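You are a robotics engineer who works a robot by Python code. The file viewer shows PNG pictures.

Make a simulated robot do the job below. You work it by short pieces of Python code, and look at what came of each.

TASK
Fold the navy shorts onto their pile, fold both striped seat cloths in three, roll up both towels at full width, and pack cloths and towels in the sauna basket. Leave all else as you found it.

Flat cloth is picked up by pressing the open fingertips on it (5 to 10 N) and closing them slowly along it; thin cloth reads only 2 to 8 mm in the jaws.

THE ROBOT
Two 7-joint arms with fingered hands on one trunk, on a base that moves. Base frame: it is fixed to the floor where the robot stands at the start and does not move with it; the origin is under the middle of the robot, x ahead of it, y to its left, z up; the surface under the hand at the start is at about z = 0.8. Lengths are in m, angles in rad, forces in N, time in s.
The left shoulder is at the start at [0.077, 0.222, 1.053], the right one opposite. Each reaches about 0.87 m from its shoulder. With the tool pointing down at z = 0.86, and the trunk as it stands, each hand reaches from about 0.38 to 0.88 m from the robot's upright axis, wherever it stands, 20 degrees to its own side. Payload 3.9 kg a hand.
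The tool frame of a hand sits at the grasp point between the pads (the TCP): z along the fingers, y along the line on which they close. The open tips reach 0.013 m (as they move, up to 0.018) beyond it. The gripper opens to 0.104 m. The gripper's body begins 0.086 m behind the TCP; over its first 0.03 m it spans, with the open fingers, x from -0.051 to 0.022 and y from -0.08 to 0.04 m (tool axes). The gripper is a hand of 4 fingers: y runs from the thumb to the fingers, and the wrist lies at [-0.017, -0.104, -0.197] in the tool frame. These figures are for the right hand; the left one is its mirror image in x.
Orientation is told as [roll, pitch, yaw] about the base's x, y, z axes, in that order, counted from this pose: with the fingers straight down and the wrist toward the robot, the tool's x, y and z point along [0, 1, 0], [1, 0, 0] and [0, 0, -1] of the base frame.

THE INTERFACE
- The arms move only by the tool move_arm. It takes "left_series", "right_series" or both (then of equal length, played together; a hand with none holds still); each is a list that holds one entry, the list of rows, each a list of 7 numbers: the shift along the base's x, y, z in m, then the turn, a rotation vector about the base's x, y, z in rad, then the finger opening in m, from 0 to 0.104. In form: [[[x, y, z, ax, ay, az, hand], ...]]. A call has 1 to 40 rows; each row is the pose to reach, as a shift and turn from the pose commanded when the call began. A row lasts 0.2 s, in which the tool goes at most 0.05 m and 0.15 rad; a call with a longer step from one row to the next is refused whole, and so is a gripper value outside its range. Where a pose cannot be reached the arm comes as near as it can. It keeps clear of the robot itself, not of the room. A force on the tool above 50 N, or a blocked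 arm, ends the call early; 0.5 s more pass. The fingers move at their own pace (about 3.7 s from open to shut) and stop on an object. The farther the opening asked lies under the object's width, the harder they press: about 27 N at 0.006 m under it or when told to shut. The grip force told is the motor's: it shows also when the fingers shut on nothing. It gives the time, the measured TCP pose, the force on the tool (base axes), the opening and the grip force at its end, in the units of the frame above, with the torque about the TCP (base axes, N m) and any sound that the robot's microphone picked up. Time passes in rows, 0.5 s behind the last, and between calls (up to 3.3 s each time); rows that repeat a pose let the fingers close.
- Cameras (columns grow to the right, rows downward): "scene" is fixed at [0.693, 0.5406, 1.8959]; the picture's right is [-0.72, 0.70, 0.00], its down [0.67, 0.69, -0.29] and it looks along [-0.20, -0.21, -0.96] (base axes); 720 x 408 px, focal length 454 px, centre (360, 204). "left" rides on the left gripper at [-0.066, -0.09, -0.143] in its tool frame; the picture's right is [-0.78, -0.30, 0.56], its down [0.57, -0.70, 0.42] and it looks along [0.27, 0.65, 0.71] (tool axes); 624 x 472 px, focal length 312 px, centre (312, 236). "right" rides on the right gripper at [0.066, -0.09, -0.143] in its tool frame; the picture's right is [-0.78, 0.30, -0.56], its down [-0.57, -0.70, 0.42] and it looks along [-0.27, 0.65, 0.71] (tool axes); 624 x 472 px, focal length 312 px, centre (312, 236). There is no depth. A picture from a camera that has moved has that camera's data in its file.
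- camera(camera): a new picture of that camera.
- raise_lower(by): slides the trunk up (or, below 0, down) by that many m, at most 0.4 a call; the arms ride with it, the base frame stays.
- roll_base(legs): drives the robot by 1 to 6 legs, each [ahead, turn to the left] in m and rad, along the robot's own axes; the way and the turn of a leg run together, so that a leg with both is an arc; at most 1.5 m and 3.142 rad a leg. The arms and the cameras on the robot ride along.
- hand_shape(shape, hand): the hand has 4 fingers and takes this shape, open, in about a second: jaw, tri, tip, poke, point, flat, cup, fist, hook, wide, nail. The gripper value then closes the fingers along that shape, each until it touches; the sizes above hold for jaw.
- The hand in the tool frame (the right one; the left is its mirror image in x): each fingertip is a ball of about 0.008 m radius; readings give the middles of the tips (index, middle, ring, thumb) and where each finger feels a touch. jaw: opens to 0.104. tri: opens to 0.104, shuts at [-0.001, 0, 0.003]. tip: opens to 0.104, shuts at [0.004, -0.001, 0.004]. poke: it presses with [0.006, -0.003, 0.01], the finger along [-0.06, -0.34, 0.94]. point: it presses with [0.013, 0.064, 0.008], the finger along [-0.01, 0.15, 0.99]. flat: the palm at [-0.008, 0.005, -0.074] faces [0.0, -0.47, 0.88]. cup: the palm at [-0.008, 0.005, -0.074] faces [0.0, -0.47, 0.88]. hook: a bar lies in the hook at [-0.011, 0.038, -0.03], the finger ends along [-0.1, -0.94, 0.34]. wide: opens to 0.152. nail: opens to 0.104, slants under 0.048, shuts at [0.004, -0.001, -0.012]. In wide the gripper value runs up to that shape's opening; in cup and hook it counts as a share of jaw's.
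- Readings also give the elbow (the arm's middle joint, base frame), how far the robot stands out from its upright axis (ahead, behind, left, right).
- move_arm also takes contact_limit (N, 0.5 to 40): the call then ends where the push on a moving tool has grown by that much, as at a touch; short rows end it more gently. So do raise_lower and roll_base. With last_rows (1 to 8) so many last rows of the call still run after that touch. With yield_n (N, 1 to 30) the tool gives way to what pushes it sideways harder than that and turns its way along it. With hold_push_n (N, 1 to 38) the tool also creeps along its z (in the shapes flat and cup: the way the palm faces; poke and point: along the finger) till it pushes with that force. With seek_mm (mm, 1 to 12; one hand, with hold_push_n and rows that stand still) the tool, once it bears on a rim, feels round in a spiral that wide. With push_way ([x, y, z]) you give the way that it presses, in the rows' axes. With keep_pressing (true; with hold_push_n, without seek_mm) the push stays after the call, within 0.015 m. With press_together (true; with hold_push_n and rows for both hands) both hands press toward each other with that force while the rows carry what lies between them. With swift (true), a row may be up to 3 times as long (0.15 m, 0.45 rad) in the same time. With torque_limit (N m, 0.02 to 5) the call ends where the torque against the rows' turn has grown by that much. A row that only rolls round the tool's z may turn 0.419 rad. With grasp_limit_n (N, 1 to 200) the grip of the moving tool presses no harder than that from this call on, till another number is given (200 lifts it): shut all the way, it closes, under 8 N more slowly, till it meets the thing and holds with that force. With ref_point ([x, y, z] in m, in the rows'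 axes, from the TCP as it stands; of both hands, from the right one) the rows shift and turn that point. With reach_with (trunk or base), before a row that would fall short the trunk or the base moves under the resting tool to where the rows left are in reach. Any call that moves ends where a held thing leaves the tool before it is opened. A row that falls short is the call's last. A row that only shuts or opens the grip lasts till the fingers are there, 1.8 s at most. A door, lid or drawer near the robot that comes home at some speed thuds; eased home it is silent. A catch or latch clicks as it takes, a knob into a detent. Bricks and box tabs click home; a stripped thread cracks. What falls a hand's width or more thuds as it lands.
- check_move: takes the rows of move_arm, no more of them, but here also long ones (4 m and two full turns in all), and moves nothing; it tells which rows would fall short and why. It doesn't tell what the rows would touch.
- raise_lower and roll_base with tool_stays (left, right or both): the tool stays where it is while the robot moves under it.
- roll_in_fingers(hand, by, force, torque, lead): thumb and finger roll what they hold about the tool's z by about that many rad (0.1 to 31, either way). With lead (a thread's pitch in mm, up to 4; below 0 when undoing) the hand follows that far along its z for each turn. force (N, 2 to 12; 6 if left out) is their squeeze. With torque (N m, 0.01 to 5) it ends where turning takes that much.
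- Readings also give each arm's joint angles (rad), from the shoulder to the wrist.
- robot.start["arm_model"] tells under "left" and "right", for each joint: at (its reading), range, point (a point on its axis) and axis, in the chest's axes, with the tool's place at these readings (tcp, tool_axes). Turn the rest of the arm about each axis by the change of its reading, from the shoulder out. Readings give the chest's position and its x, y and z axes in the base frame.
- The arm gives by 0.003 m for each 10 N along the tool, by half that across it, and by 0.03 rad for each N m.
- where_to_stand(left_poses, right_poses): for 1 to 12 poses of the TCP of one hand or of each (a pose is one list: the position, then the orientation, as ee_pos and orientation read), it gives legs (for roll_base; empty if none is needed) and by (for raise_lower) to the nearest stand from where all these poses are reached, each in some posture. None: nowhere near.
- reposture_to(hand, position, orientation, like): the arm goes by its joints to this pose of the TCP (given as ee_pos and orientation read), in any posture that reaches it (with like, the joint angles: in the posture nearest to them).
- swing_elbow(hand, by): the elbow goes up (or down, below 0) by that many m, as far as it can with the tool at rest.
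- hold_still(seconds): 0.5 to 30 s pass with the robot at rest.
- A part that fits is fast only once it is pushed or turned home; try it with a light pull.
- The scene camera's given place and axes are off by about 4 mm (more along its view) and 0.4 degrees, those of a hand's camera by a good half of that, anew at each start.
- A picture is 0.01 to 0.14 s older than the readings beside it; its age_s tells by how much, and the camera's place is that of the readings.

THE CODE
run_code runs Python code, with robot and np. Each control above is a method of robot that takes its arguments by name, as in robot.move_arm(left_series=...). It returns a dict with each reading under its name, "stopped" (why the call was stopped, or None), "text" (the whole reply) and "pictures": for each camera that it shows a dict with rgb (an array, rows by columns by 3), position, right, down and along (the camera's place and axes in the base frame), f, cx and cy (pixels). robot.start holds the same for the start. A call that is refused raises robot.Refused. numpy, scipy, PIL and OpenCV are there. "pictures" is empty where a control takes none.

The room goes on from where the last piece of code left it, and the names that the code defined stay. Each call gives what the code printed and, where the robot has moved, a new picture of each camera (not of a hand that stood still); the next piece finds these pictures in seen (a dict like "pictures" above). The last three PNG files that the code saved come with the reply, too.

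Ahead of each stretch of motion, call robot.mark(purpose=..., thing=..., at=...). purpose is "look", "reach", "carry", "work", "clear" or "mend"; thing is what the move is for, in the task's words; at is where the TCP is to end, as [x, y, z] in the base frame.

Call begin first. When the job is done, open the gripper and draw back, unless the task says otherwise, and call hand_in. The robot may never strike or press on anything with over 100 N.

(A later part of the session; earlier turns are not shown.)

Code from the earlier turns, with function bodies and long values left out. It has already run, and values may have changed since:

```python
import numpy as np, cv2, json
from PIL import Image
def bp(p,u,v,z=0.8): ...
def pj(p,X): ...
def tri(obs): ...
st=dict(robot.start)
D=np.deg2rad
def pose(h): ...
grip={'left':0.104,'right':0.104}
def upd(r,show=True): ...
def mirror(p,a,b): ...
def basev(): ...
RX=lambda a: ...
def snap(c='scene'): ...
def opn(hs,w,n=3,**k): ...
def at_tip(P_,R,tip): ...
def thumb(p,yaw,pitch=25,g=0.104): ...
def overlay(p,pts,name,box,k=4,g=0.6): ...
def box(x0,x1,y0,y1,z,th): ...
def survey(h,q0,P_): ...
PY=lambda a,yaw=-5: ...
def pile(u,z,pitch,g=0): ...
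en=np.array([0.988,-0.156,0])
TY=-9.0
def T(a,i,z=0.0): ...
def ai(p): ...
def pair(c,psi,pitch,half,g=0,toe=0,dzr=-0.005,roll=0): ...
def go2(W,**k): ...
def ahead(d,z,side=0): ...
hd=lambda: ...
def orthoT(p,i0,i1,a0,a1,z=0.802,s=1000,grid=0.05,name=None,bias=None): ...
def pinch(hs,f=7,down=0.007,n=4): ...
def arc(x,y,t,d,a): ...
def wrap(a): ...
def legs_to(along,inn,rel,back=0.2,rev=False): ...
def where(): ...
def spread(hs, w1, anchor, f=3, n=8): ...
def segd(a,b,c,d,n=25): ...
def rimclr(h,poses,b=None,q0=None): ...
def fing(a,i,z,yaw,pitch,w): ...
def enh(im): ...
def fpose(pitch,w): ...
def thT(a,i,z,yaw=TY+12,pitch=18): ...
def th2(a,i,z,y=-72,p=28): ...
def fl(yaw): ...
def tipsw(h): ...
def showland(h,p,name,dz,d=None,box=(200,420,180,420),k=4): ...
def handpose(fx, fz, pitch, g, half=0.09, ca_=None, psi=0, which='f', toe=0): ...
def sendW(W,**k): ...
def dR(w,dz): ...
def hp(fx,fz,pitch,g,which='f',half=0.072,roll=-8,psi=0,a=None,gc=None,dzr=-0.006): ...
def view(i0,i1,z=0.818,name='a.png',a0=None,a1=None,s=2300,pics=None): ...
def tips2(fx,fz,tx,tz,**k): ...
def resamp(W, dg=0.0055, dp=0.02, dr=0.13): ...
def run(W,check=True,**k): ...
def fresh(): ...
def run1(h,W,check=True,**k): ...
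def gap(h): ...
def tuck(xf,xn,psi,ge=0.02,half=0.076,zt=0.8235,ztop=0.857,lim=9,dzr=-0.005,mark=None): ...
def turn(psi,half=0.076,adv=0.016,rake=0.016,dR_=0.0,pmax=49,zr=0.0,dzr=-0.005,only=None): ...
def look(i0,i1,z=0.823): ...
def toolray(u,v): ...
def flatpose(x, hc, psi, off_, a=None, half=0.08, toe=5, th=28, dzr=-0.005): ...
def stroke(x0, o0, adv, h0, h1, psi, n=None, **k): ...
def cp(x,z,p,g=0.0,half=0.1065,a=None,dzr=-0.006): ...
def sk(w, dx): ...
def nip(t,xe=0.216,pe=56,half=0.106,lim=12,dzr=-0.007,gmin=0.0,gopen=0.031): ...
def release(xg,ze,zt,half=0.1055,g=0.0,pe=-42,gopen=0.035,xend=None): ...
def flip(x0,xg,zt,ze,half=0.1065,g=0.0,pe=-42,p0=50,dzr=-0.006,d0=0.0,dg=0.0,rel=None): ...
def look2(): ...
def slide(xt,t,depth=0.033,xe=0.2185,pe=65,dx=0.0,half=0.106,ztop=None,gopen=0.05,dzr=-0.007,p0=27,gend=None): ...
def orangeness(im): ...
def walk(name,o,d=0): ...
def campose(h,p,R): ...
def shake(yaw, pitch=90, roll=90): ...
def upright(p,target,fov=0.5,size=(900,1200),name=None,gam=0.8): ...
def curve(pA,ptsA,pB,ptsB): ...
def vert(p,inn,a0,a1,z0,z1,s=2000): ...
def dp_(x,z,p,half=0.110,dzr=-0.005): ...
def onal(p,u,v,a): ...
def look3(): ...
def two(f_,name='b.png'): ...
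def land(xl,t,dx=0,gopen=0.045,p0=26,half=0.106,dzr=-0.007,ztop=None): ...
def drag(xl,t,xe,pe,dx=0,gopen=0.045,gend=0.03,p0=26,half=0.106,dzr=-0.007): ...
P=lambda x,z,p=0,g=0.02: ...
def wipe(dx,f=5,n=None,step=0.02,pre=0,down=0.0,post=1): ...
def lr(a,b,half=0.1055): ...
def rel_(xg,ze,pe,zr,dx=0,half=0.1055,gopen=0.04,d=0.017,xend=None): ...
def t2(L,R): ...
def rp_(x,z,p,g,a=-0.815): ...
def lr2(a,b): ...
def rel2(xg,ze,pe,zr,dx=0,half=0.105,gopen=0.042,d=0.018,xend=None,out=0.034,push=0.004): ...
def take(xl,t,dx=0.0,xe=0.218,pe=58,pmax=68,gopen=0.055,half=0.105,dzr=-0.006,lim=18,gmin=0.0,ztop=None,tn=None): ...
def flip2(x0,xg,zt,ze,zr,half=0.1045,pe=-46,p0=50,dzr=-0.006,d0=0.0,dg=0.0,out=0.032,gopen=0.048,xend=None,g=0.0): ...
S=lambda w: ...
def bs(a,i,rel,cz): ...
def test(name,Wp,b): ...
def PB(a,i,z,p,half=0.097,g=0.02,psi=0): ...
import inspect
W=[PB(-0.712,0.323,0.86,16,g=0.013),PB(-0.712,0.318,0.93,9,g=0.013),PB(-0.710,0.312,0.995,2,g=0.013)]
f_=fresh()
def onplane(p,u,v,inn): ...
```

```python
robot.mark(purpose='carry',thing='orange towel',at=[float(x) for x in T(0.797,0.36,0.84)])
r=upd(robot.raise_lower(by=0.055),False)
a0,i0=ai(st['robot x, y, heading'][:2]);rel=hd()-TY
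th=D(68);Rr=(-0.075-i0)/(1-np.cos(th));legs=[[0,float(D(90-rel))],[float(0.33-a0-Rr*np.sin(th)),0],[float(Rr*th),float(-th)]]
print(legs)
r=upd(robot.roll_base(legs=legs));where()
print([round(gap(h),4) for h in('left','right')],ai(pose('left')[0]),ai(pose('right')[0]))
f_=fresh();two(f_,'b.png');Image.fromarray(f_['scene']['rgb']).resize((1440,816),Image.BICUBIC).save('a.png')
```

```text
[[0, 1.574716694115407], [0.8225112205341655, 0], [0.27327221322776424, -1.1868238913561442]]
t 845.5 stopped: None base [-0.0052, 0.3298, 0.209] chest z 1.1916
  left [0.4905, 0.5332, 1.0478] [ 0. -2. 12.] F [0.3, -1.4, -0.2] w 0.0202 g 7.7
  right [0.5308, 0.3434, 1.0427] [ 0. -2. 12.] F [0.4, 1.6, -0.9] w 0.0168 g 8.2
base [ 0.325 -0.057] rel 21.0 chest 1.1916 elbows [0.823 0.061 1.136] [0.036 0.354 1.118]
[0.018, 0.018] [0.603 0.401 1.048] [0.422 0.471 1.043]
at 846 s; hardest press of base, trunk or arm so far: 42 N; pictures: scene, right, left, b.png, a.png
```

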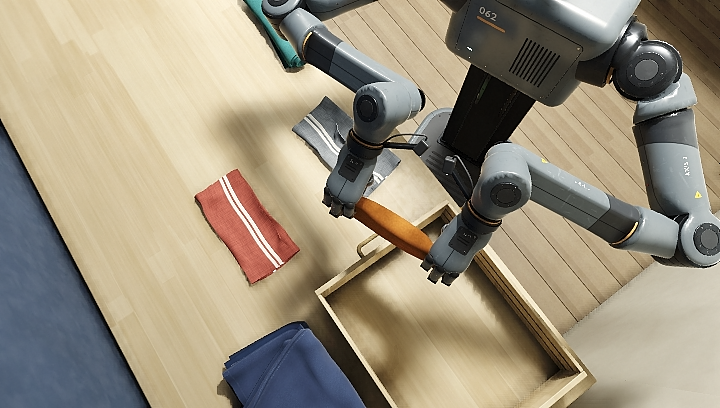

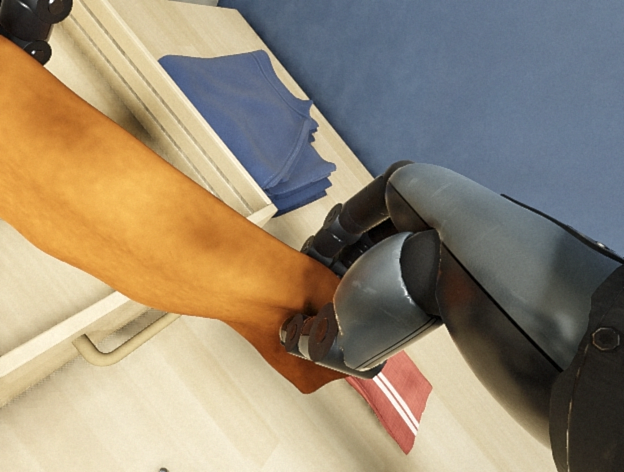

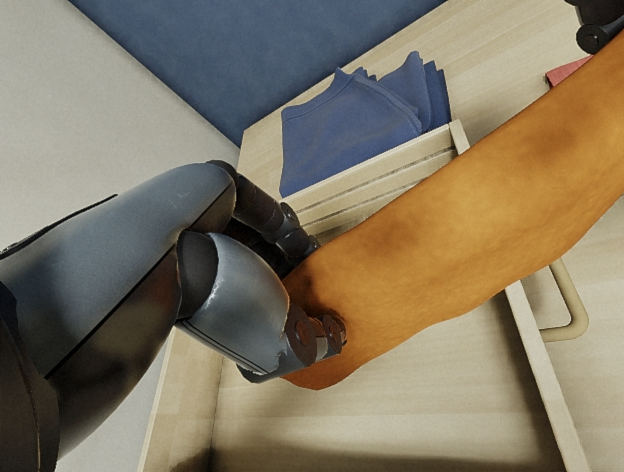

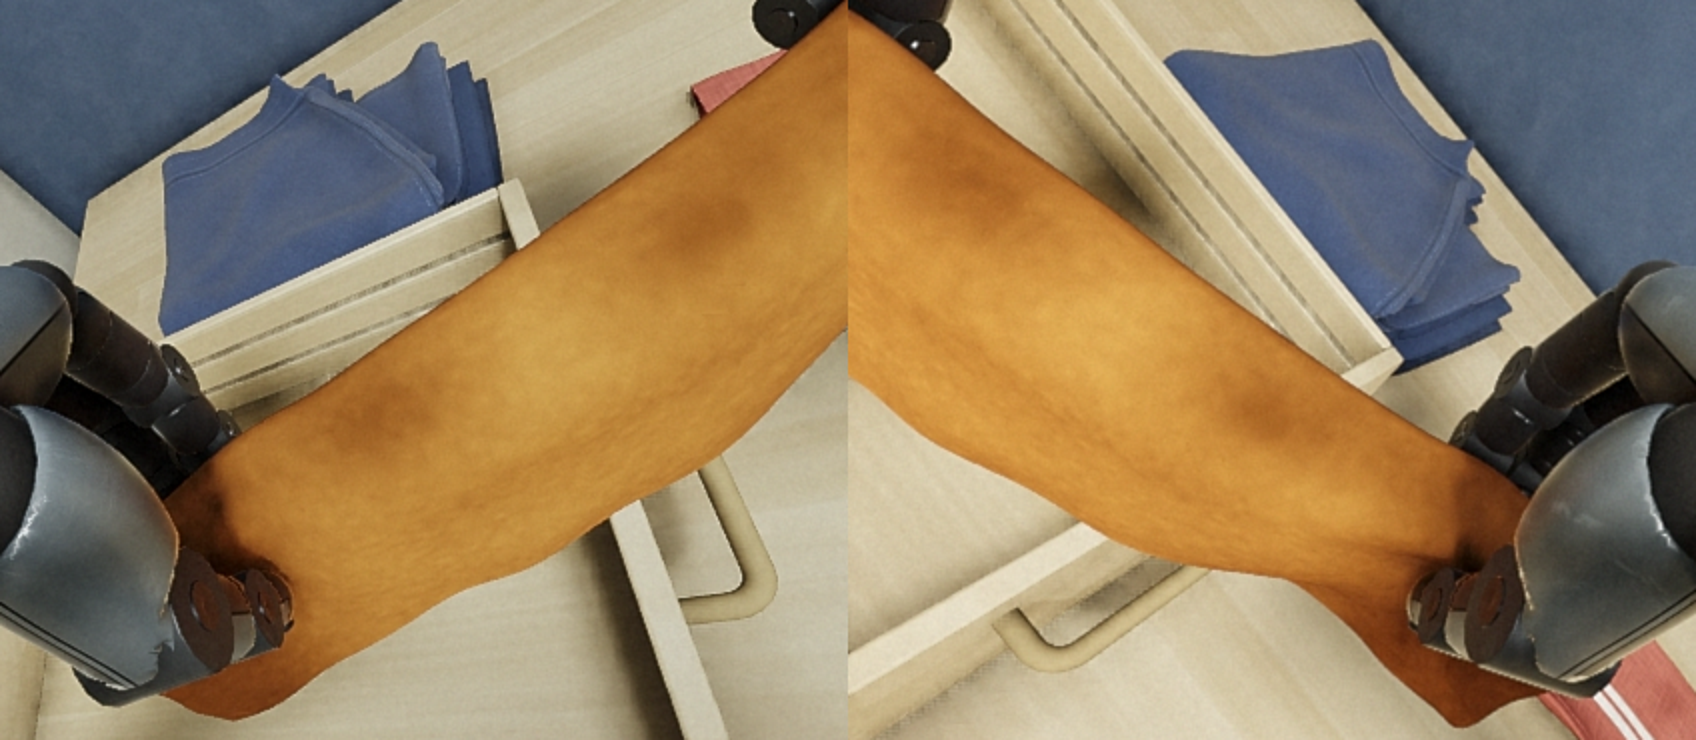

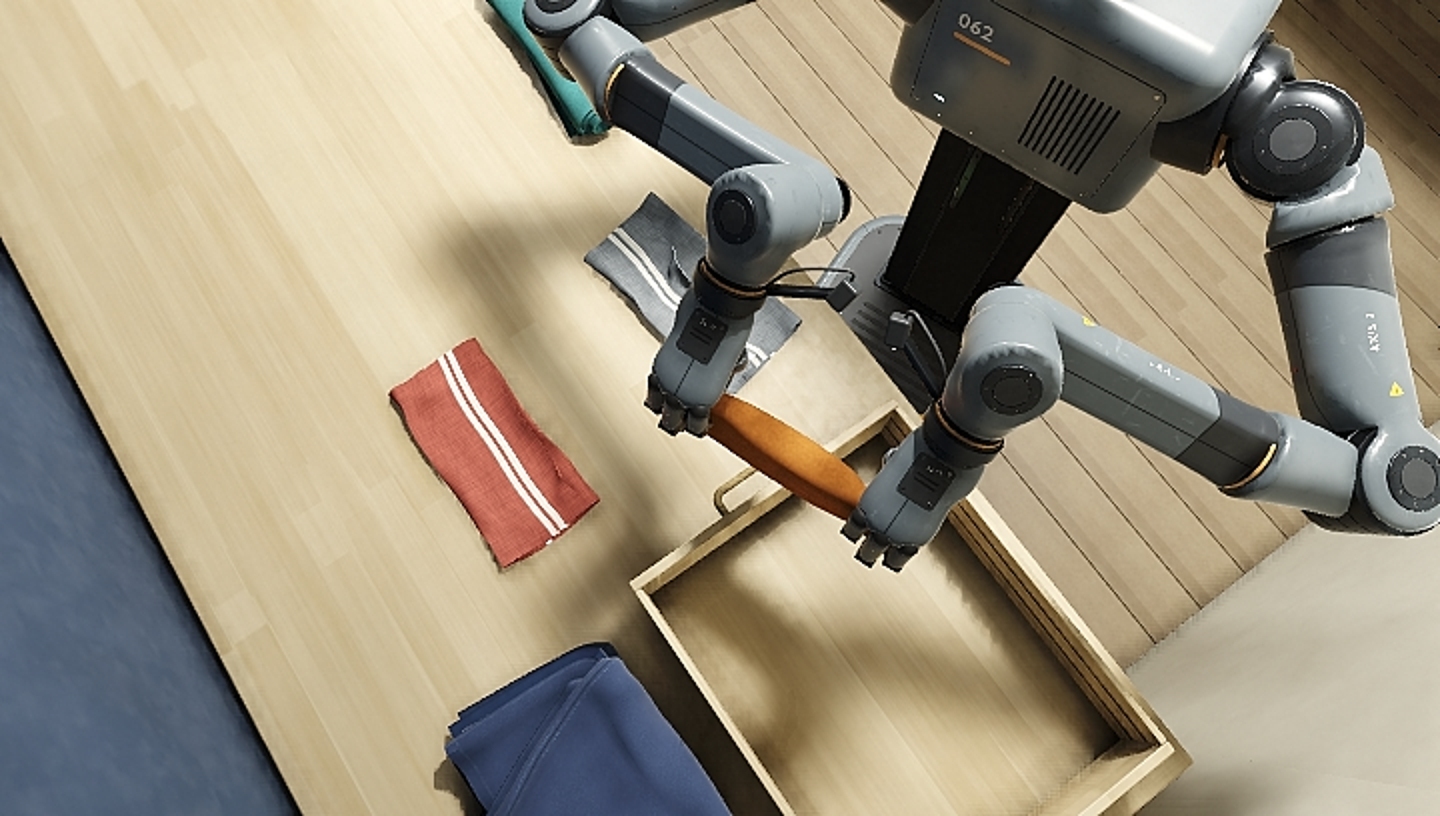

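```python
print('left cam corner',ai(bp(f_['left'],455,121,0.918)),'right cam',ai(bp(f_['right'],274,205,0.912)))
print('rim pts left',[ai(bp(f_['left'],u,v,0.918)).tolist() for u,v in[(505,287),(560,465),(520,280),(580,465),(140,465),(165,345)]])
print('scene',[ai(bp(f_['scene'],u/2,v/2,0.915)).tolist() for u,v in[(630,585),(895,402),(1172,750)]])
cO=0.356;AB=0.715
W=[PB(0.62,0.42,1.045,0,g=0.013,psi=9),PB(AB,0.41,1.0,-3,g=0.013),PB(AB,cO+0.05,0.90,-4,g=0.013),PB(AB,cO+0.022,0.862,-4,g=0.013),PB(AB,cO,0.84,-4,g=0.013)]
test('orange',W,basev())
go2(W,step=0.03,check='only')
```

```text
left cam corner [0.508 0.628 0.918] right cam [0.506 0.624 0.912]
rim pts left [[0.514, 0.434, 0.918], [0.516, 0.322, 0.918], [0.502, 0.437, 0.918], [0.506, 0.322, 0.918], [0.951, 0.298, 0.918], [0.964, 0.443, 0.918]]
scene [[0.507, 0.623, 0.915], [0.509, 0.265, 0.915], [0.961, 0.264, 0.915]]
orange
   l e0.000 m0.32 rim0.31 elb[0.85, -0.02, 1.16] d0.39 | e0.000 m0.60 rim0.28 elb[0.85, -0.03, 1.16] d0.46 | e0.000 m0.66 rim0.19 elb[0.84, -0.04, 1.12] d0.47 | e0.000 m0.61 rim0.15 elb[0.84, -0.06, 1.12] d0.46 | e0.000 m0.58 rim0.13 elb[0.84, -0.08, 1.12] d0.45
   r e0.000 m0.10 rim0.31 elb[0.16, 0.38, 1.12] d0.41 | e0.000 m0.10 rim0.25 elb[0.26, 0.36, 1.11] d0.50 | e0.000 m0.26 rim0.18 elb[0.25, 0.35, 1.08] d0.51 | e0.000 m0.28 rim0.14 elb[0.25, 0.34, 1.06] d0.51 | e0.000 m0.29 rim0.12 elb[0.26, 0.33, 1.05] d0.51
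CHECK 16 every row is in reach
at 846 s; hardest press of base, trunk or arm so far: 42 N; pictures: scene
```

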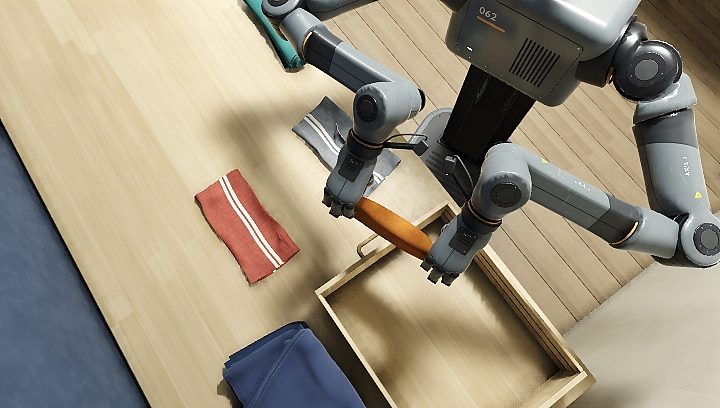

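```python
AB=0.71
W=[PB(0.62,0.42,1.045,0,g=0.013,psi=9),PB(AB,0.412,1.0,-3,g=0.013),PB(AB,cO+0.052,0.90,-4,g=0.013)]
r=go2(W,step=0.03,check=True);where()
print([round(gap(h),4) for h in('left','right')],ai(pose('left')[0]),ai(pose('right')[0]))
test('rest',[PB(AB,cO+0.022,0.862,-4,g=0.013),PB(AB,cO,0.838,-4,g=0.013)],basev())
f_=fresh();two(f_,'b.png');Image.fromarray(f_['scene']['rgb'][100:408,240:720]).resize((1440,924),Image.BICUBIC).save('a.png')
```

```text
t 848.7 stopped: None base [-0.0052, 0.3298, 0.209] chest z 1.1919
  left [0.5286, 0.7338, 0.9001] [ 0.  4. -9.] F [0.0, -0.2, 0.2] w 0.0202 g 8.0
  right [0.4984, 0.5425, 0.8942] [ 0.  4. -9.] F [0.3, 1.0, -0.6] w 0.0168 g 8.4
base [ 0.325 -0.057] rel 21.0 chest 1.1919 elbows [ 0.842 -0.036  1.117] [0.248 0.359 1.107]
[0.0189, 0.018] [0.807 0.408 0.9  ] [0.614 0.408 0.894]
rest
   l e0.000 m0.60 rim0.15 elb[0.84, -0.06, 1.11] d0.46 | e0.000 m0.57 rim0.13 elb[0.84, -0.08, 1.11] d0.45
   r e0.000 m0.33 rim0.15 elb[0.25, 0.35, 1.09] d0.50 | e0.000 m0.34 rim0.12 elb[0.26, 0.34, 1.08] d0.50
at 849 s; hardest press of base, trunk or arm so far: 42 N; pictures: scene, right, left, b.png, a.png
```

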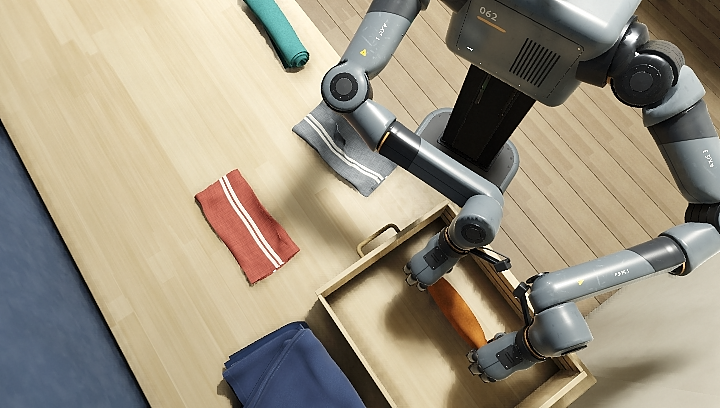

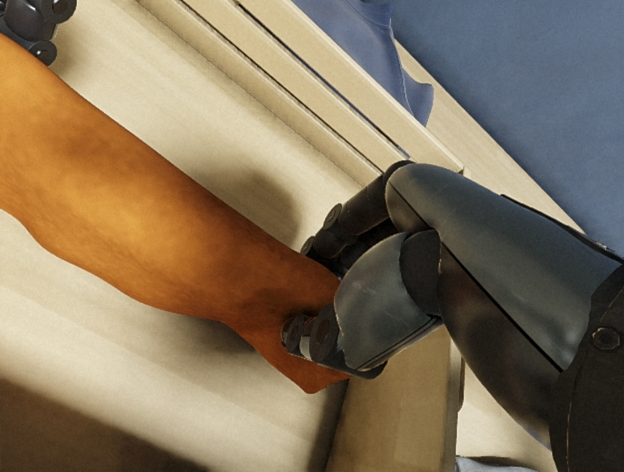

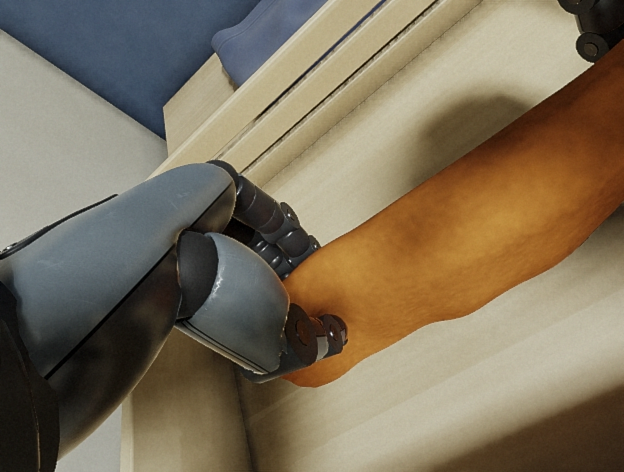

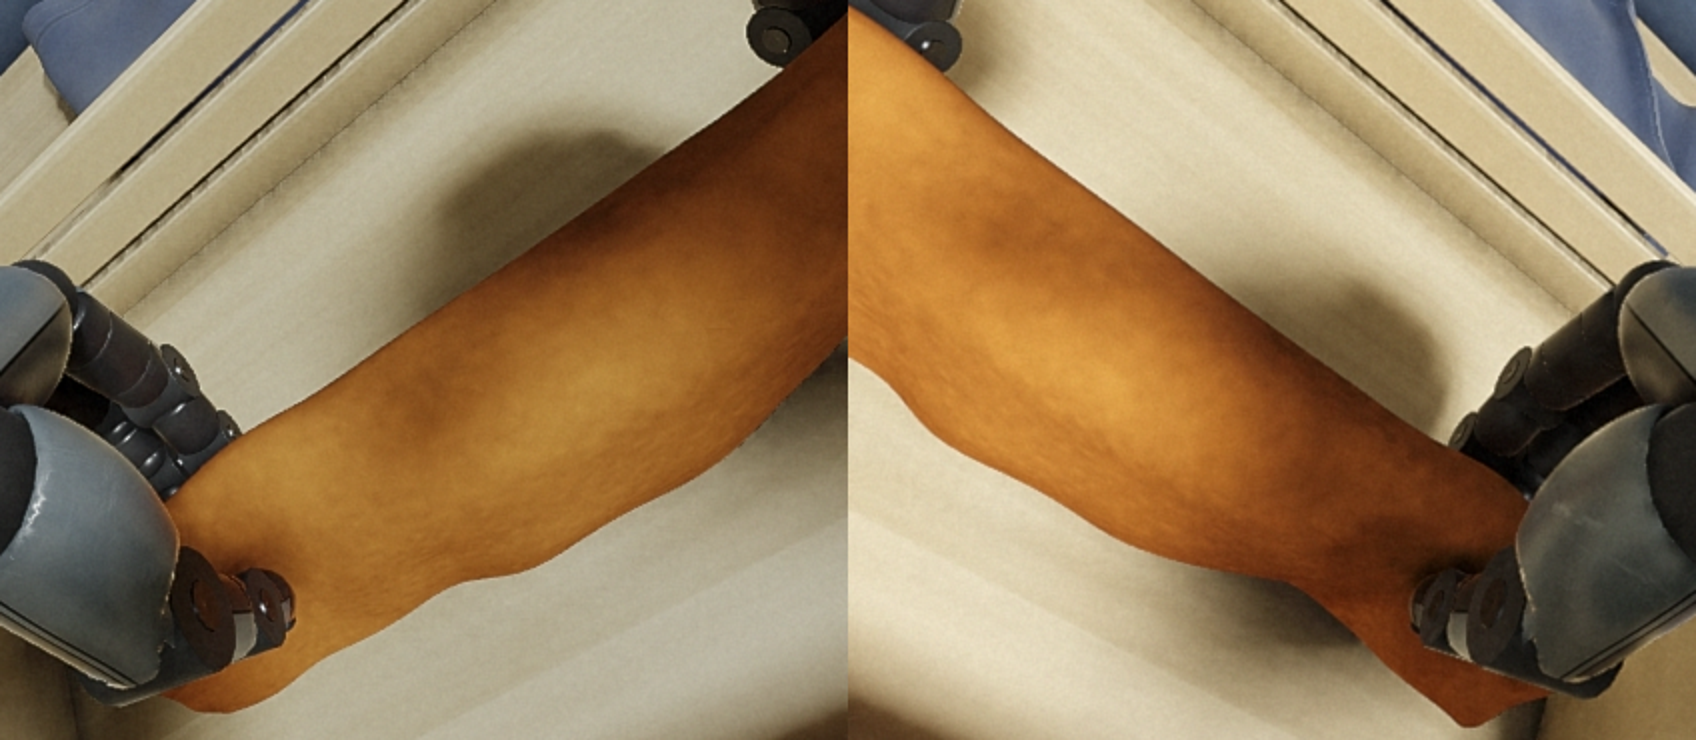

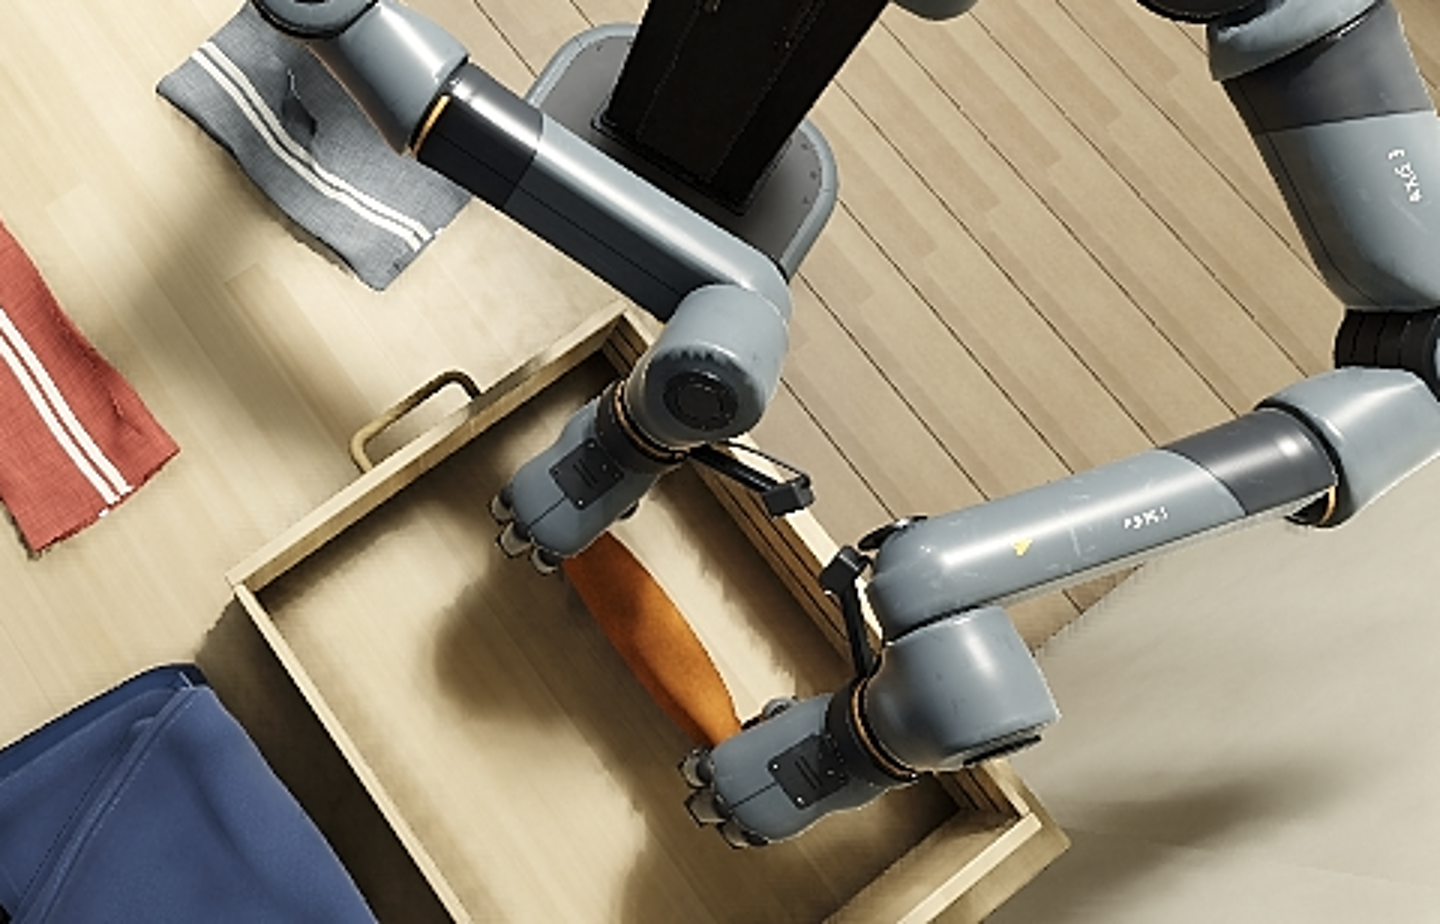

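```python
print([onplane(f_['left'],u,v,0.62).tolist() for u,v in[(262,197),(350,113),(440,33)]],[onplane(f_['right'],u,v,0.615).tolist() for u,v in[(360,185),(270,115),(165,30)]])
W=[PB(AB,cO+0.046,0.885,-4,g=0.013),PB(AB,cO+0.026,0.864,-4,g=0.013),PB(AB,cO+0.006,0.848,-4,g=0.013),PB(AB,cO,0.841,-4,g=0.013)]
r=go2(W,step=0.012,check=True,contact_limit=5);where()
print([round(gap(h),4) for h in('left','right')],ai(pose('left')[0]),ai(pose('right')[0]))
f_=fresh();two(f_,'b.png');Image.fromarray(f_['scene']['rgb'][100:408,240:720]).resize((1440,924),Image.BICUBIC).save('a.png')
```

```text
[[0.866, 0.62, 0.806], [0.722, 0.62, 0.818], [0.608, 0.62, 0.822]] [[0.571, 0.615, 0.813], [0.701, 0.615, 0.808], [0.829, 0.615, 0.806]]
t 852.8 stopped: None base [-0.0052, 0.3298, 0.209] chest z 1.192
  left [0.4782, 0.7412, 0.844] [ 0.  4. -9.] F [1.3, -1.2, 4.4] w 0.0204 g 7.7
  right [0.4479, 0.5496, 0.8368] [ 0.  4. -9.] F [2.0, 1.7, 3.0] w 0.0168 g 8.1
base [ 0.325 -0.057] rel 21.0 chest 1.192 elbows [ 0.842 -0.078  1.117] [0.256 0.343 1.077]
[0.0189, 0.018] [0.807 0.357 0.844] [0.613 0.357 0.837]
at 853 s; hardest press of base, trunk or arm so far: 42 N; pictures: scene, right, left, b.png, a.png
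```

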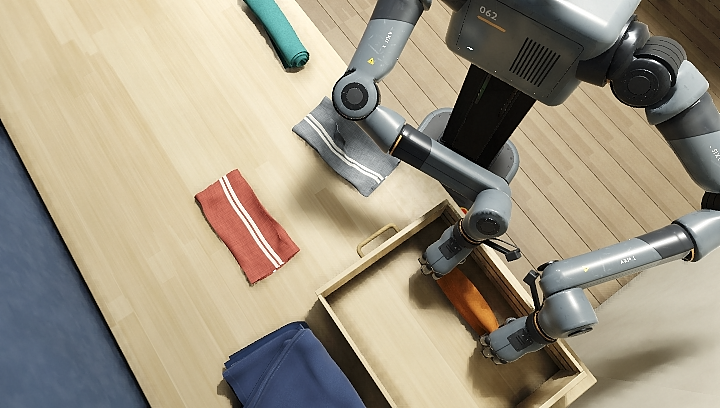

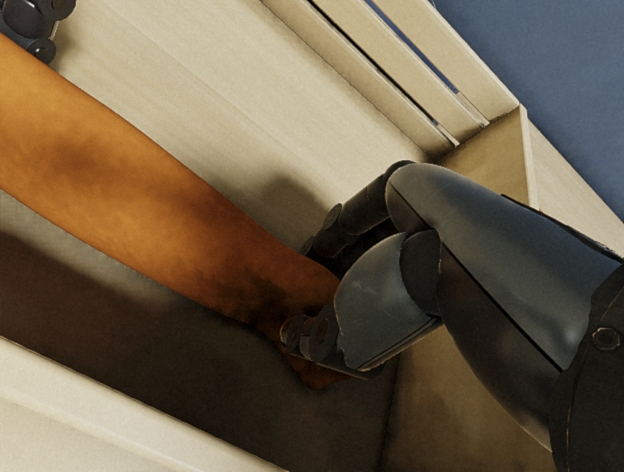

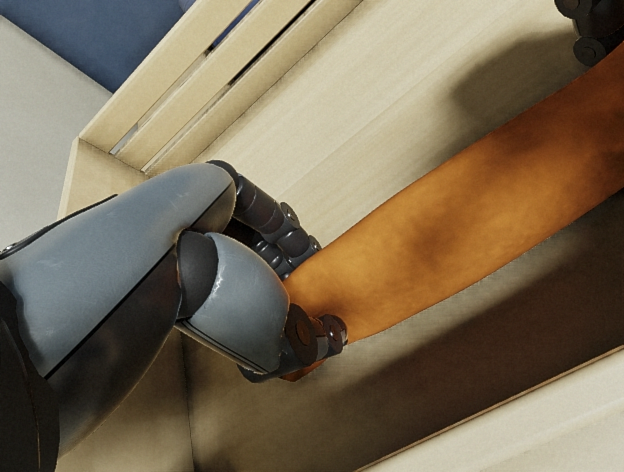

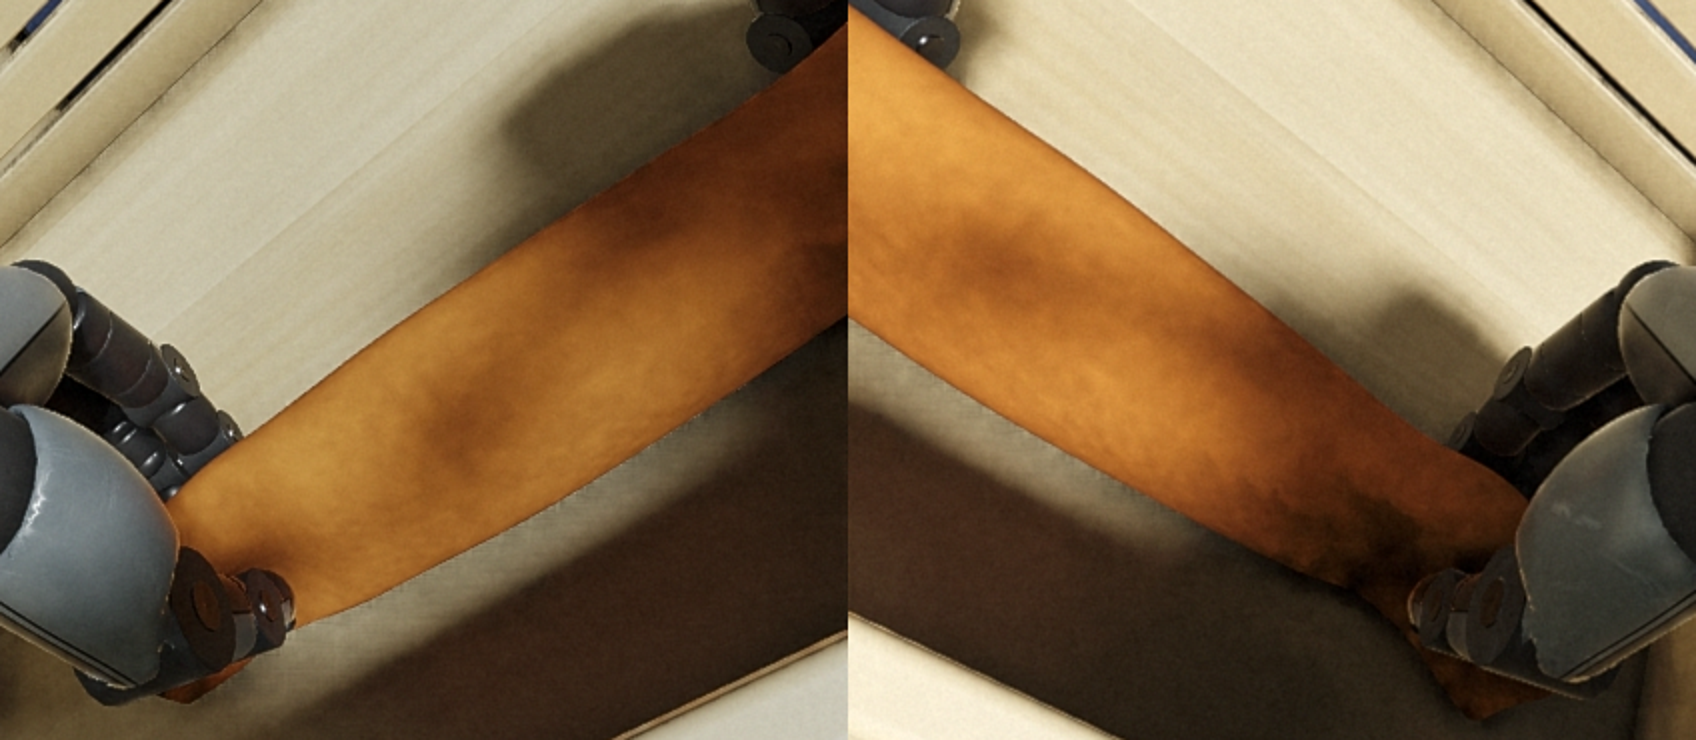

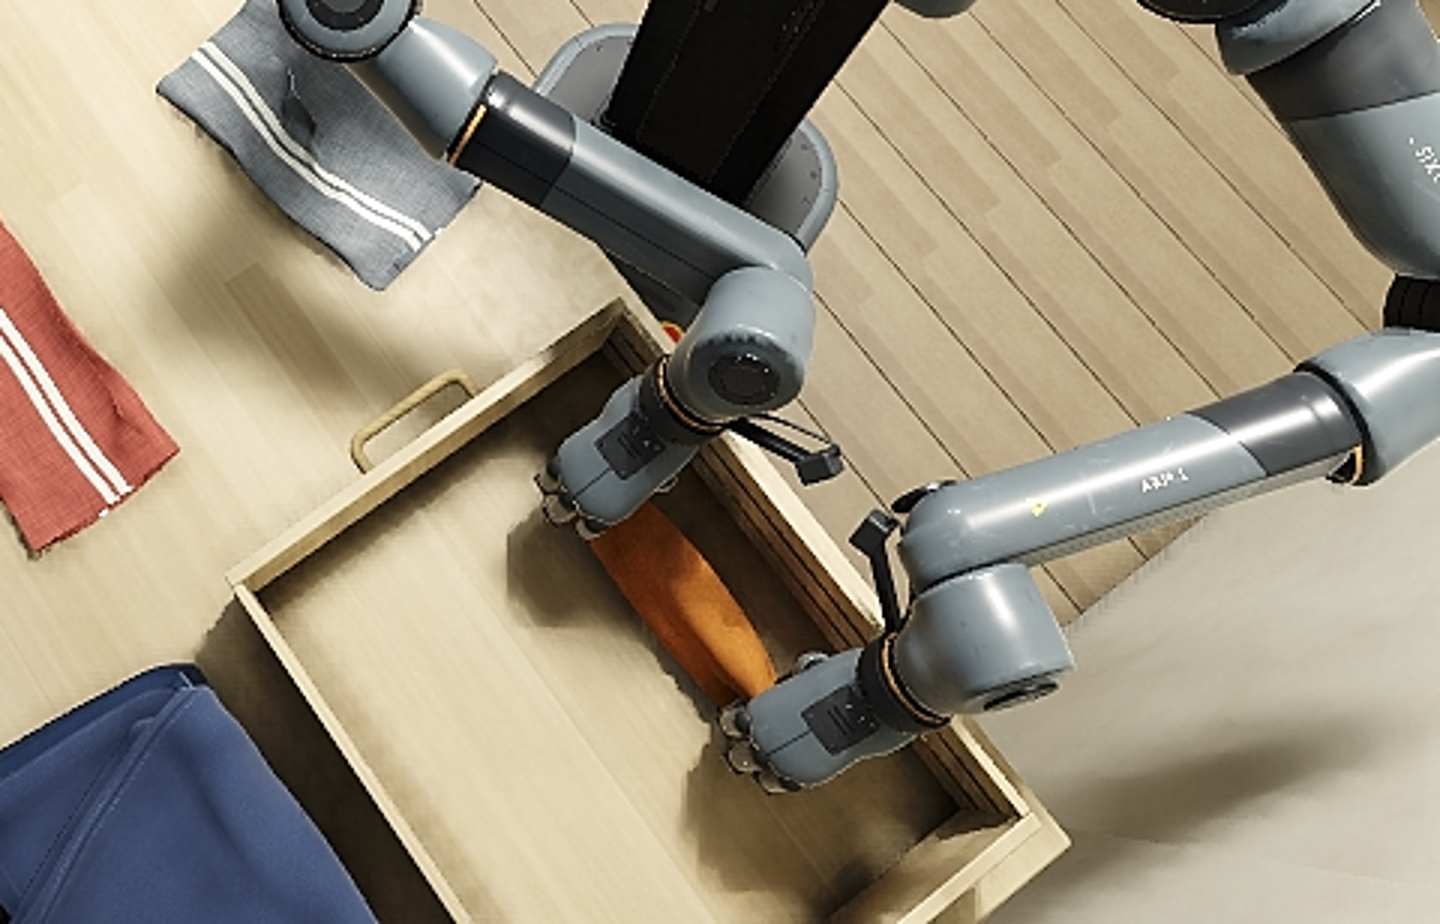

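```python
W=[PB(AB,cO+0.001,0.845,-5,g=0.04),PB(AB,cO+0.002,0.852,-6,g=0.062),PB(AB,cO+0.006,0.90,-5,g=0.064),PB(AB-0.01,cO+0.02,0.975,-2,g=0.055)]
robot.mark(purpose='clear',thing='orange towel',at=[float(x) for x in W[-1][0][0]])
r=run(W,dp=0.025);where()
f_=fresh();two(f_,'b.png');Image.fromarray(f_['scene']['rgb'][100:408,240:720]).resize((1440,924),Image.BICUBIC).save('a.png')
```

```text
t 857.1 stopped: None base [-0.0052, 0.3298, 0.209] chest z 1.1918
  left [0.495, 0.7287, 0.9716] [ 0.  2. -9.] F [0.1, -0.2, 0.5] w 0.0546 g 0.0
  right [0.4656, 0.5366, 0.9672] [-0.  2. -9.] F [0.2, 0.6, -0.2] w 0.0542 g 0.1
base [ 0.325 -0.057] rel 21.0 chest 1.1918 elbows [ 0.852 -0.072  1.165] [0.249 0.368 1.135]
at 857 s; hardest press of base, trunk or arm so far: 42 N; pictures: scene, right, left, b.png, a.png
```

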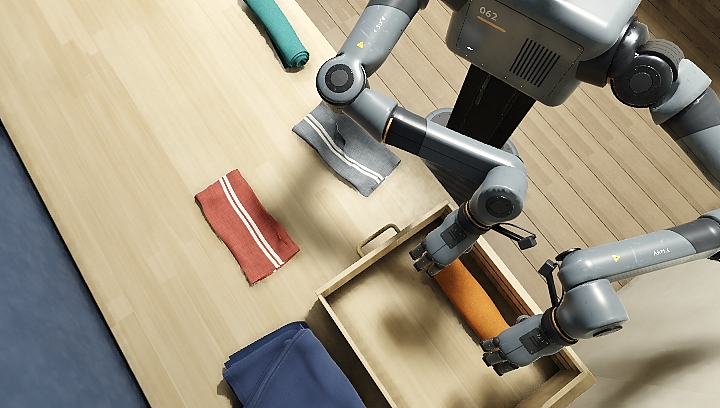

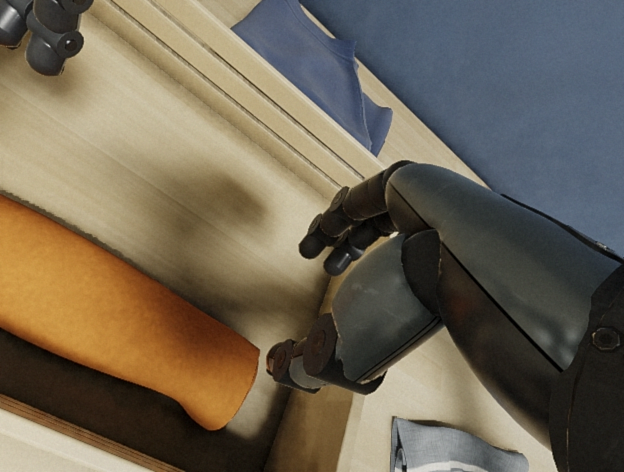

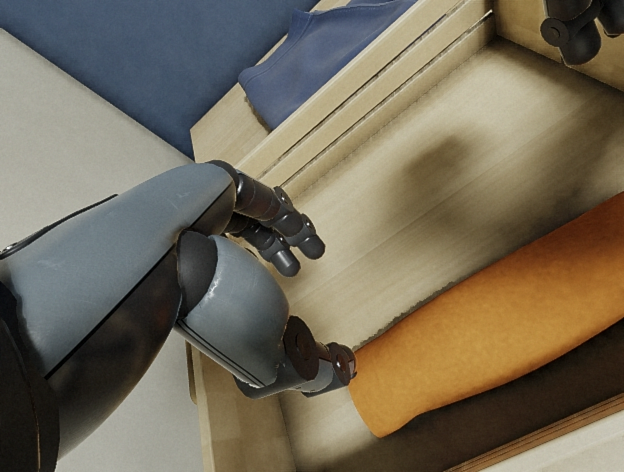

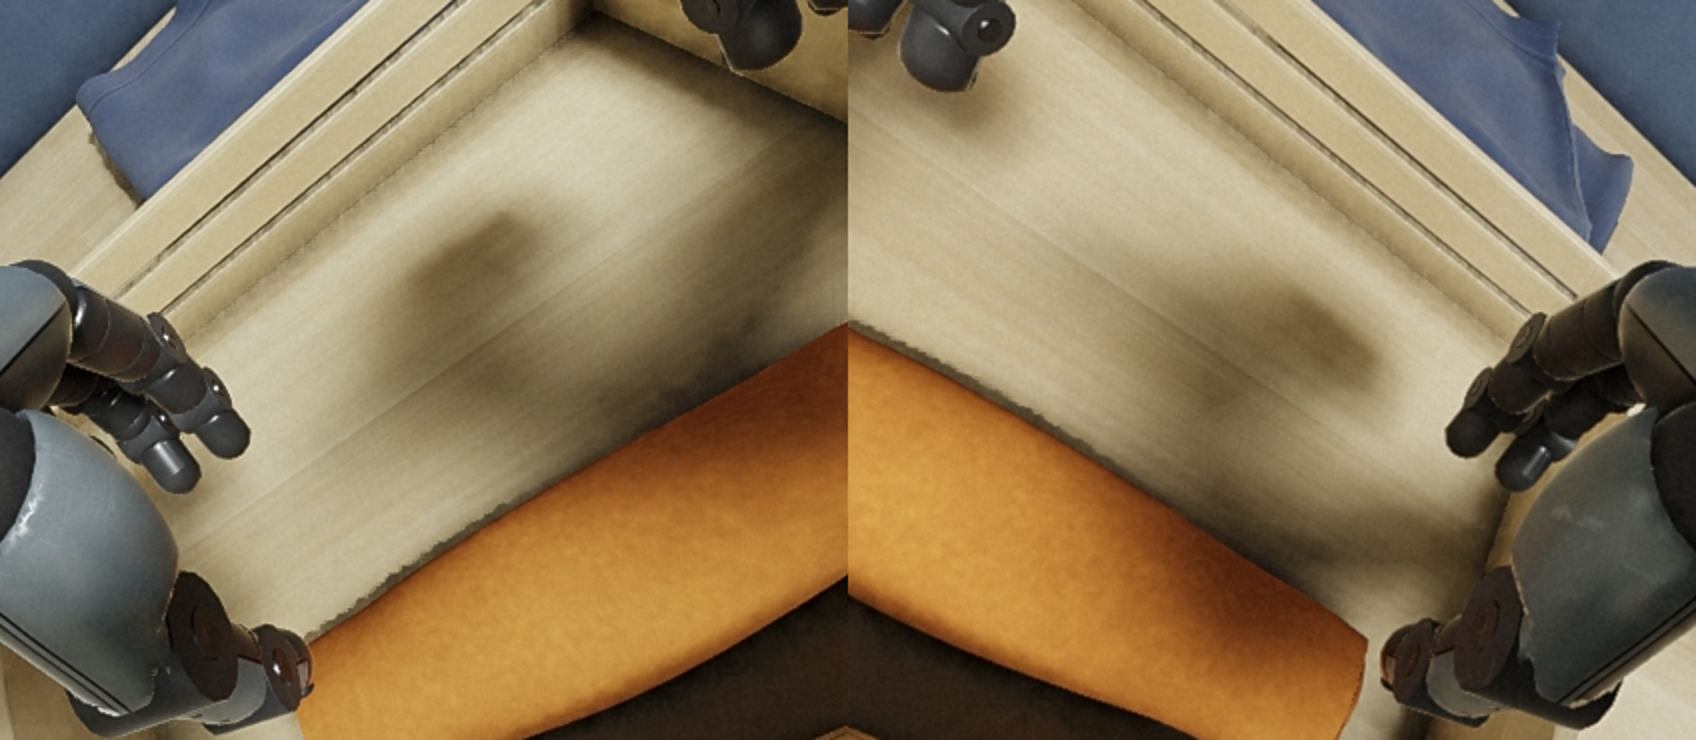

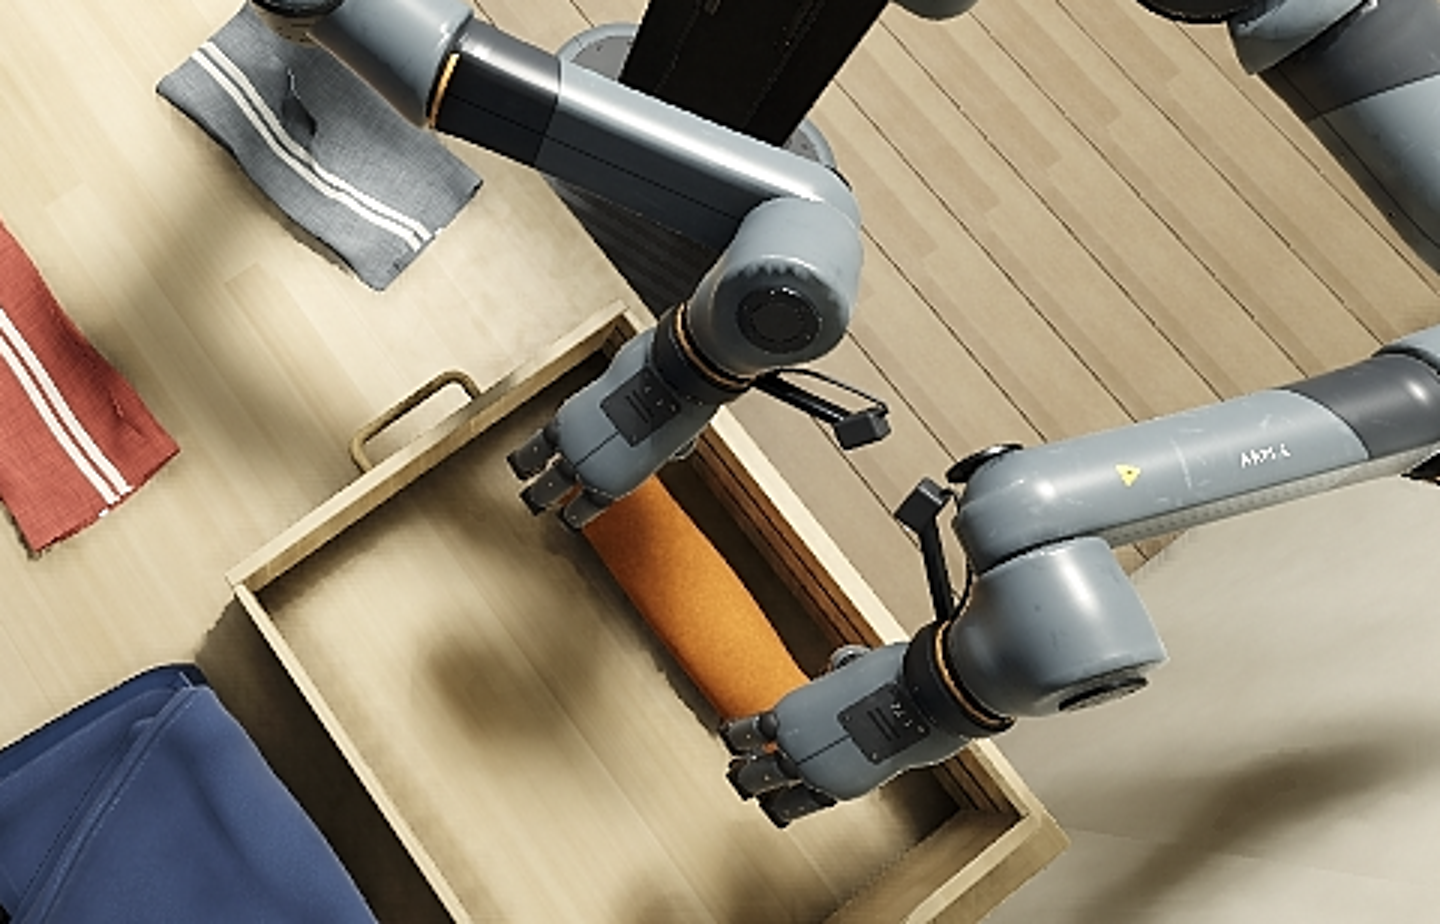

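```python
ims=[orthoT(f_[h],0.26,0.64,0.49,0.97,z=0.84,s=1300,grid=0.05) for h in('left','right')]
Image.fromarray(np.hstack(ims)).save('b.png')
im=orthoT(f_['scene'],0.22,0.80,0.03,0.45,z=0.808,s=1800,grid=0.05);Image.fromarray(im).save('a.png')
gc=(0.232,0.402);gp=11.6
for (a,i,rel) in[(0.325,-0.057,21),(0.325,-0.057,10),(0.325,-0.057,0),(0.31,-0.10,8),(0.30,-0.13,8)]:
    b=bs(a,i,rel,1.19);print('=====',a,i,rel)
    x,y,t=b[:3];cc=np.array([x+0.53*np.cos(t),y+0.53*np.sin(t),1.0])
    test('grey',[pair(cc,TY+rel,0,0.1,g=0.03),PB(*gc,0.93,0,half=0.105,psi=gp),PB(*gc,0.822,0,half=0.105,psi=gp)],b)
```

```text
===== 0.325 -0.057 21
grey
   l e0.000 m0.23 rim0.25 elb[0.82, 0.05, 1.11] d0.36 | e0.000 m0.25 rim0.17 elb[0.66, 0.18, 1.06] d0.41 | e0.000 m0.46 rim0.12 elb[0.66, 0.16, 1.03] d0.44
   r e0.000 m0.20 rim0.31 elb[0.02, 0.36, 1.17] d0.35 | e0.019 m0.06 rim0.30 elb[0.24, 0.11, 0.92] d0.27 | e0.000 m0.07 rim0.37 elb[0.21, 0.01, 0.92] d0.30
===== 0.325 -0.057 10
grey
   l e0.000 m0.23 rim0.23 elb[0.79, 0.14, 1.11] d0.36 | e0.000 m0.16 rim0.15 elb[0.67, 0.22, 1.05] d0.37 | e0.000 m0.38 rim0.11 elb[0.67, 0.19, 1.02] d0.41
   r e0.000 m0.20 rim0.35 elb[-0.06, 0.3, 1.17] d0.35 | e0.000 m0.06 rim0.43 elb[0.08, 0.05, 0.9] d0.29 | e0.000 m0.24 rim0.42 elb[0.09, -0.01, 0.91] d0.33
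===== 0.325 -0.057 0
grey
   l e0.000 m0.23 rim0.20 elb[0.75, 0.22, 1.11] d0.36 | e0.000 m0.10 rim0.13 elb[0.67, 0.24, 1.05] d0.34 | e0.000 m0.33 rim0.11 elb[0.68, 0.22, 1.02] d0.37
   r e0.000 m0.20 rim0.41 elb[-0.11, 0.22, 1.17] d0.35 | e0.000 m0.06 rim0.46 elb[-0.18, 0.11, 1.18] d0.31 | e0.000 m0.27 rim0.42 elb[-0.16, 0.11, 1.12] d0.35
===== 0.31 -0.1 8
grey
   l e0.000 m0.23 rim0.24 elb[0.76, 0.12, 1.11] d0.36 | e0.000 m0.25 rim0.17 elb[0.66, 0.18, 1.06] d0.39 | e0.000 m0.46 rim0.12 elb[0.66, 0.16, 1.03] d0.42
   r e0.000 m0.20 rim0.37 elb[-0.08, 0.24, 1.17] d0.35 | e0.000 m0.10 rim0.46 elb[-0.17, 0.11, 1.22] d0.32 | e0.000 m0.31 rim0.42 elb[-0.16, 0.13, 1.15] d0.36
===== 0.3 -0.13 8
grey
   l e0.000 m0.23 rim0.25 elb[0.76, 0.08, 1.11] d0.36 | e0.000 m0.31 rim0.19 elb[0.65, 0.15, 1.06] d0.41 | e0.000 m0.52 rim0.13 elb[0.65, 0.13, 1.03] d0.44
   r e0.000 m0.20 rim0.38 elb[-0.09, 0.21, 1.17] d0.35 | e0.000 m0.20 rim0.46 elb[-0.17, 0.11, 1.21] d0.35 | e0.000 m0.40 rim0.42 elb[-0.16, 0.12, 1.14] d0.39
at 857 s; hardest press of base, trunk or arm so far: 42 N; pictures: b.png, a.png
```

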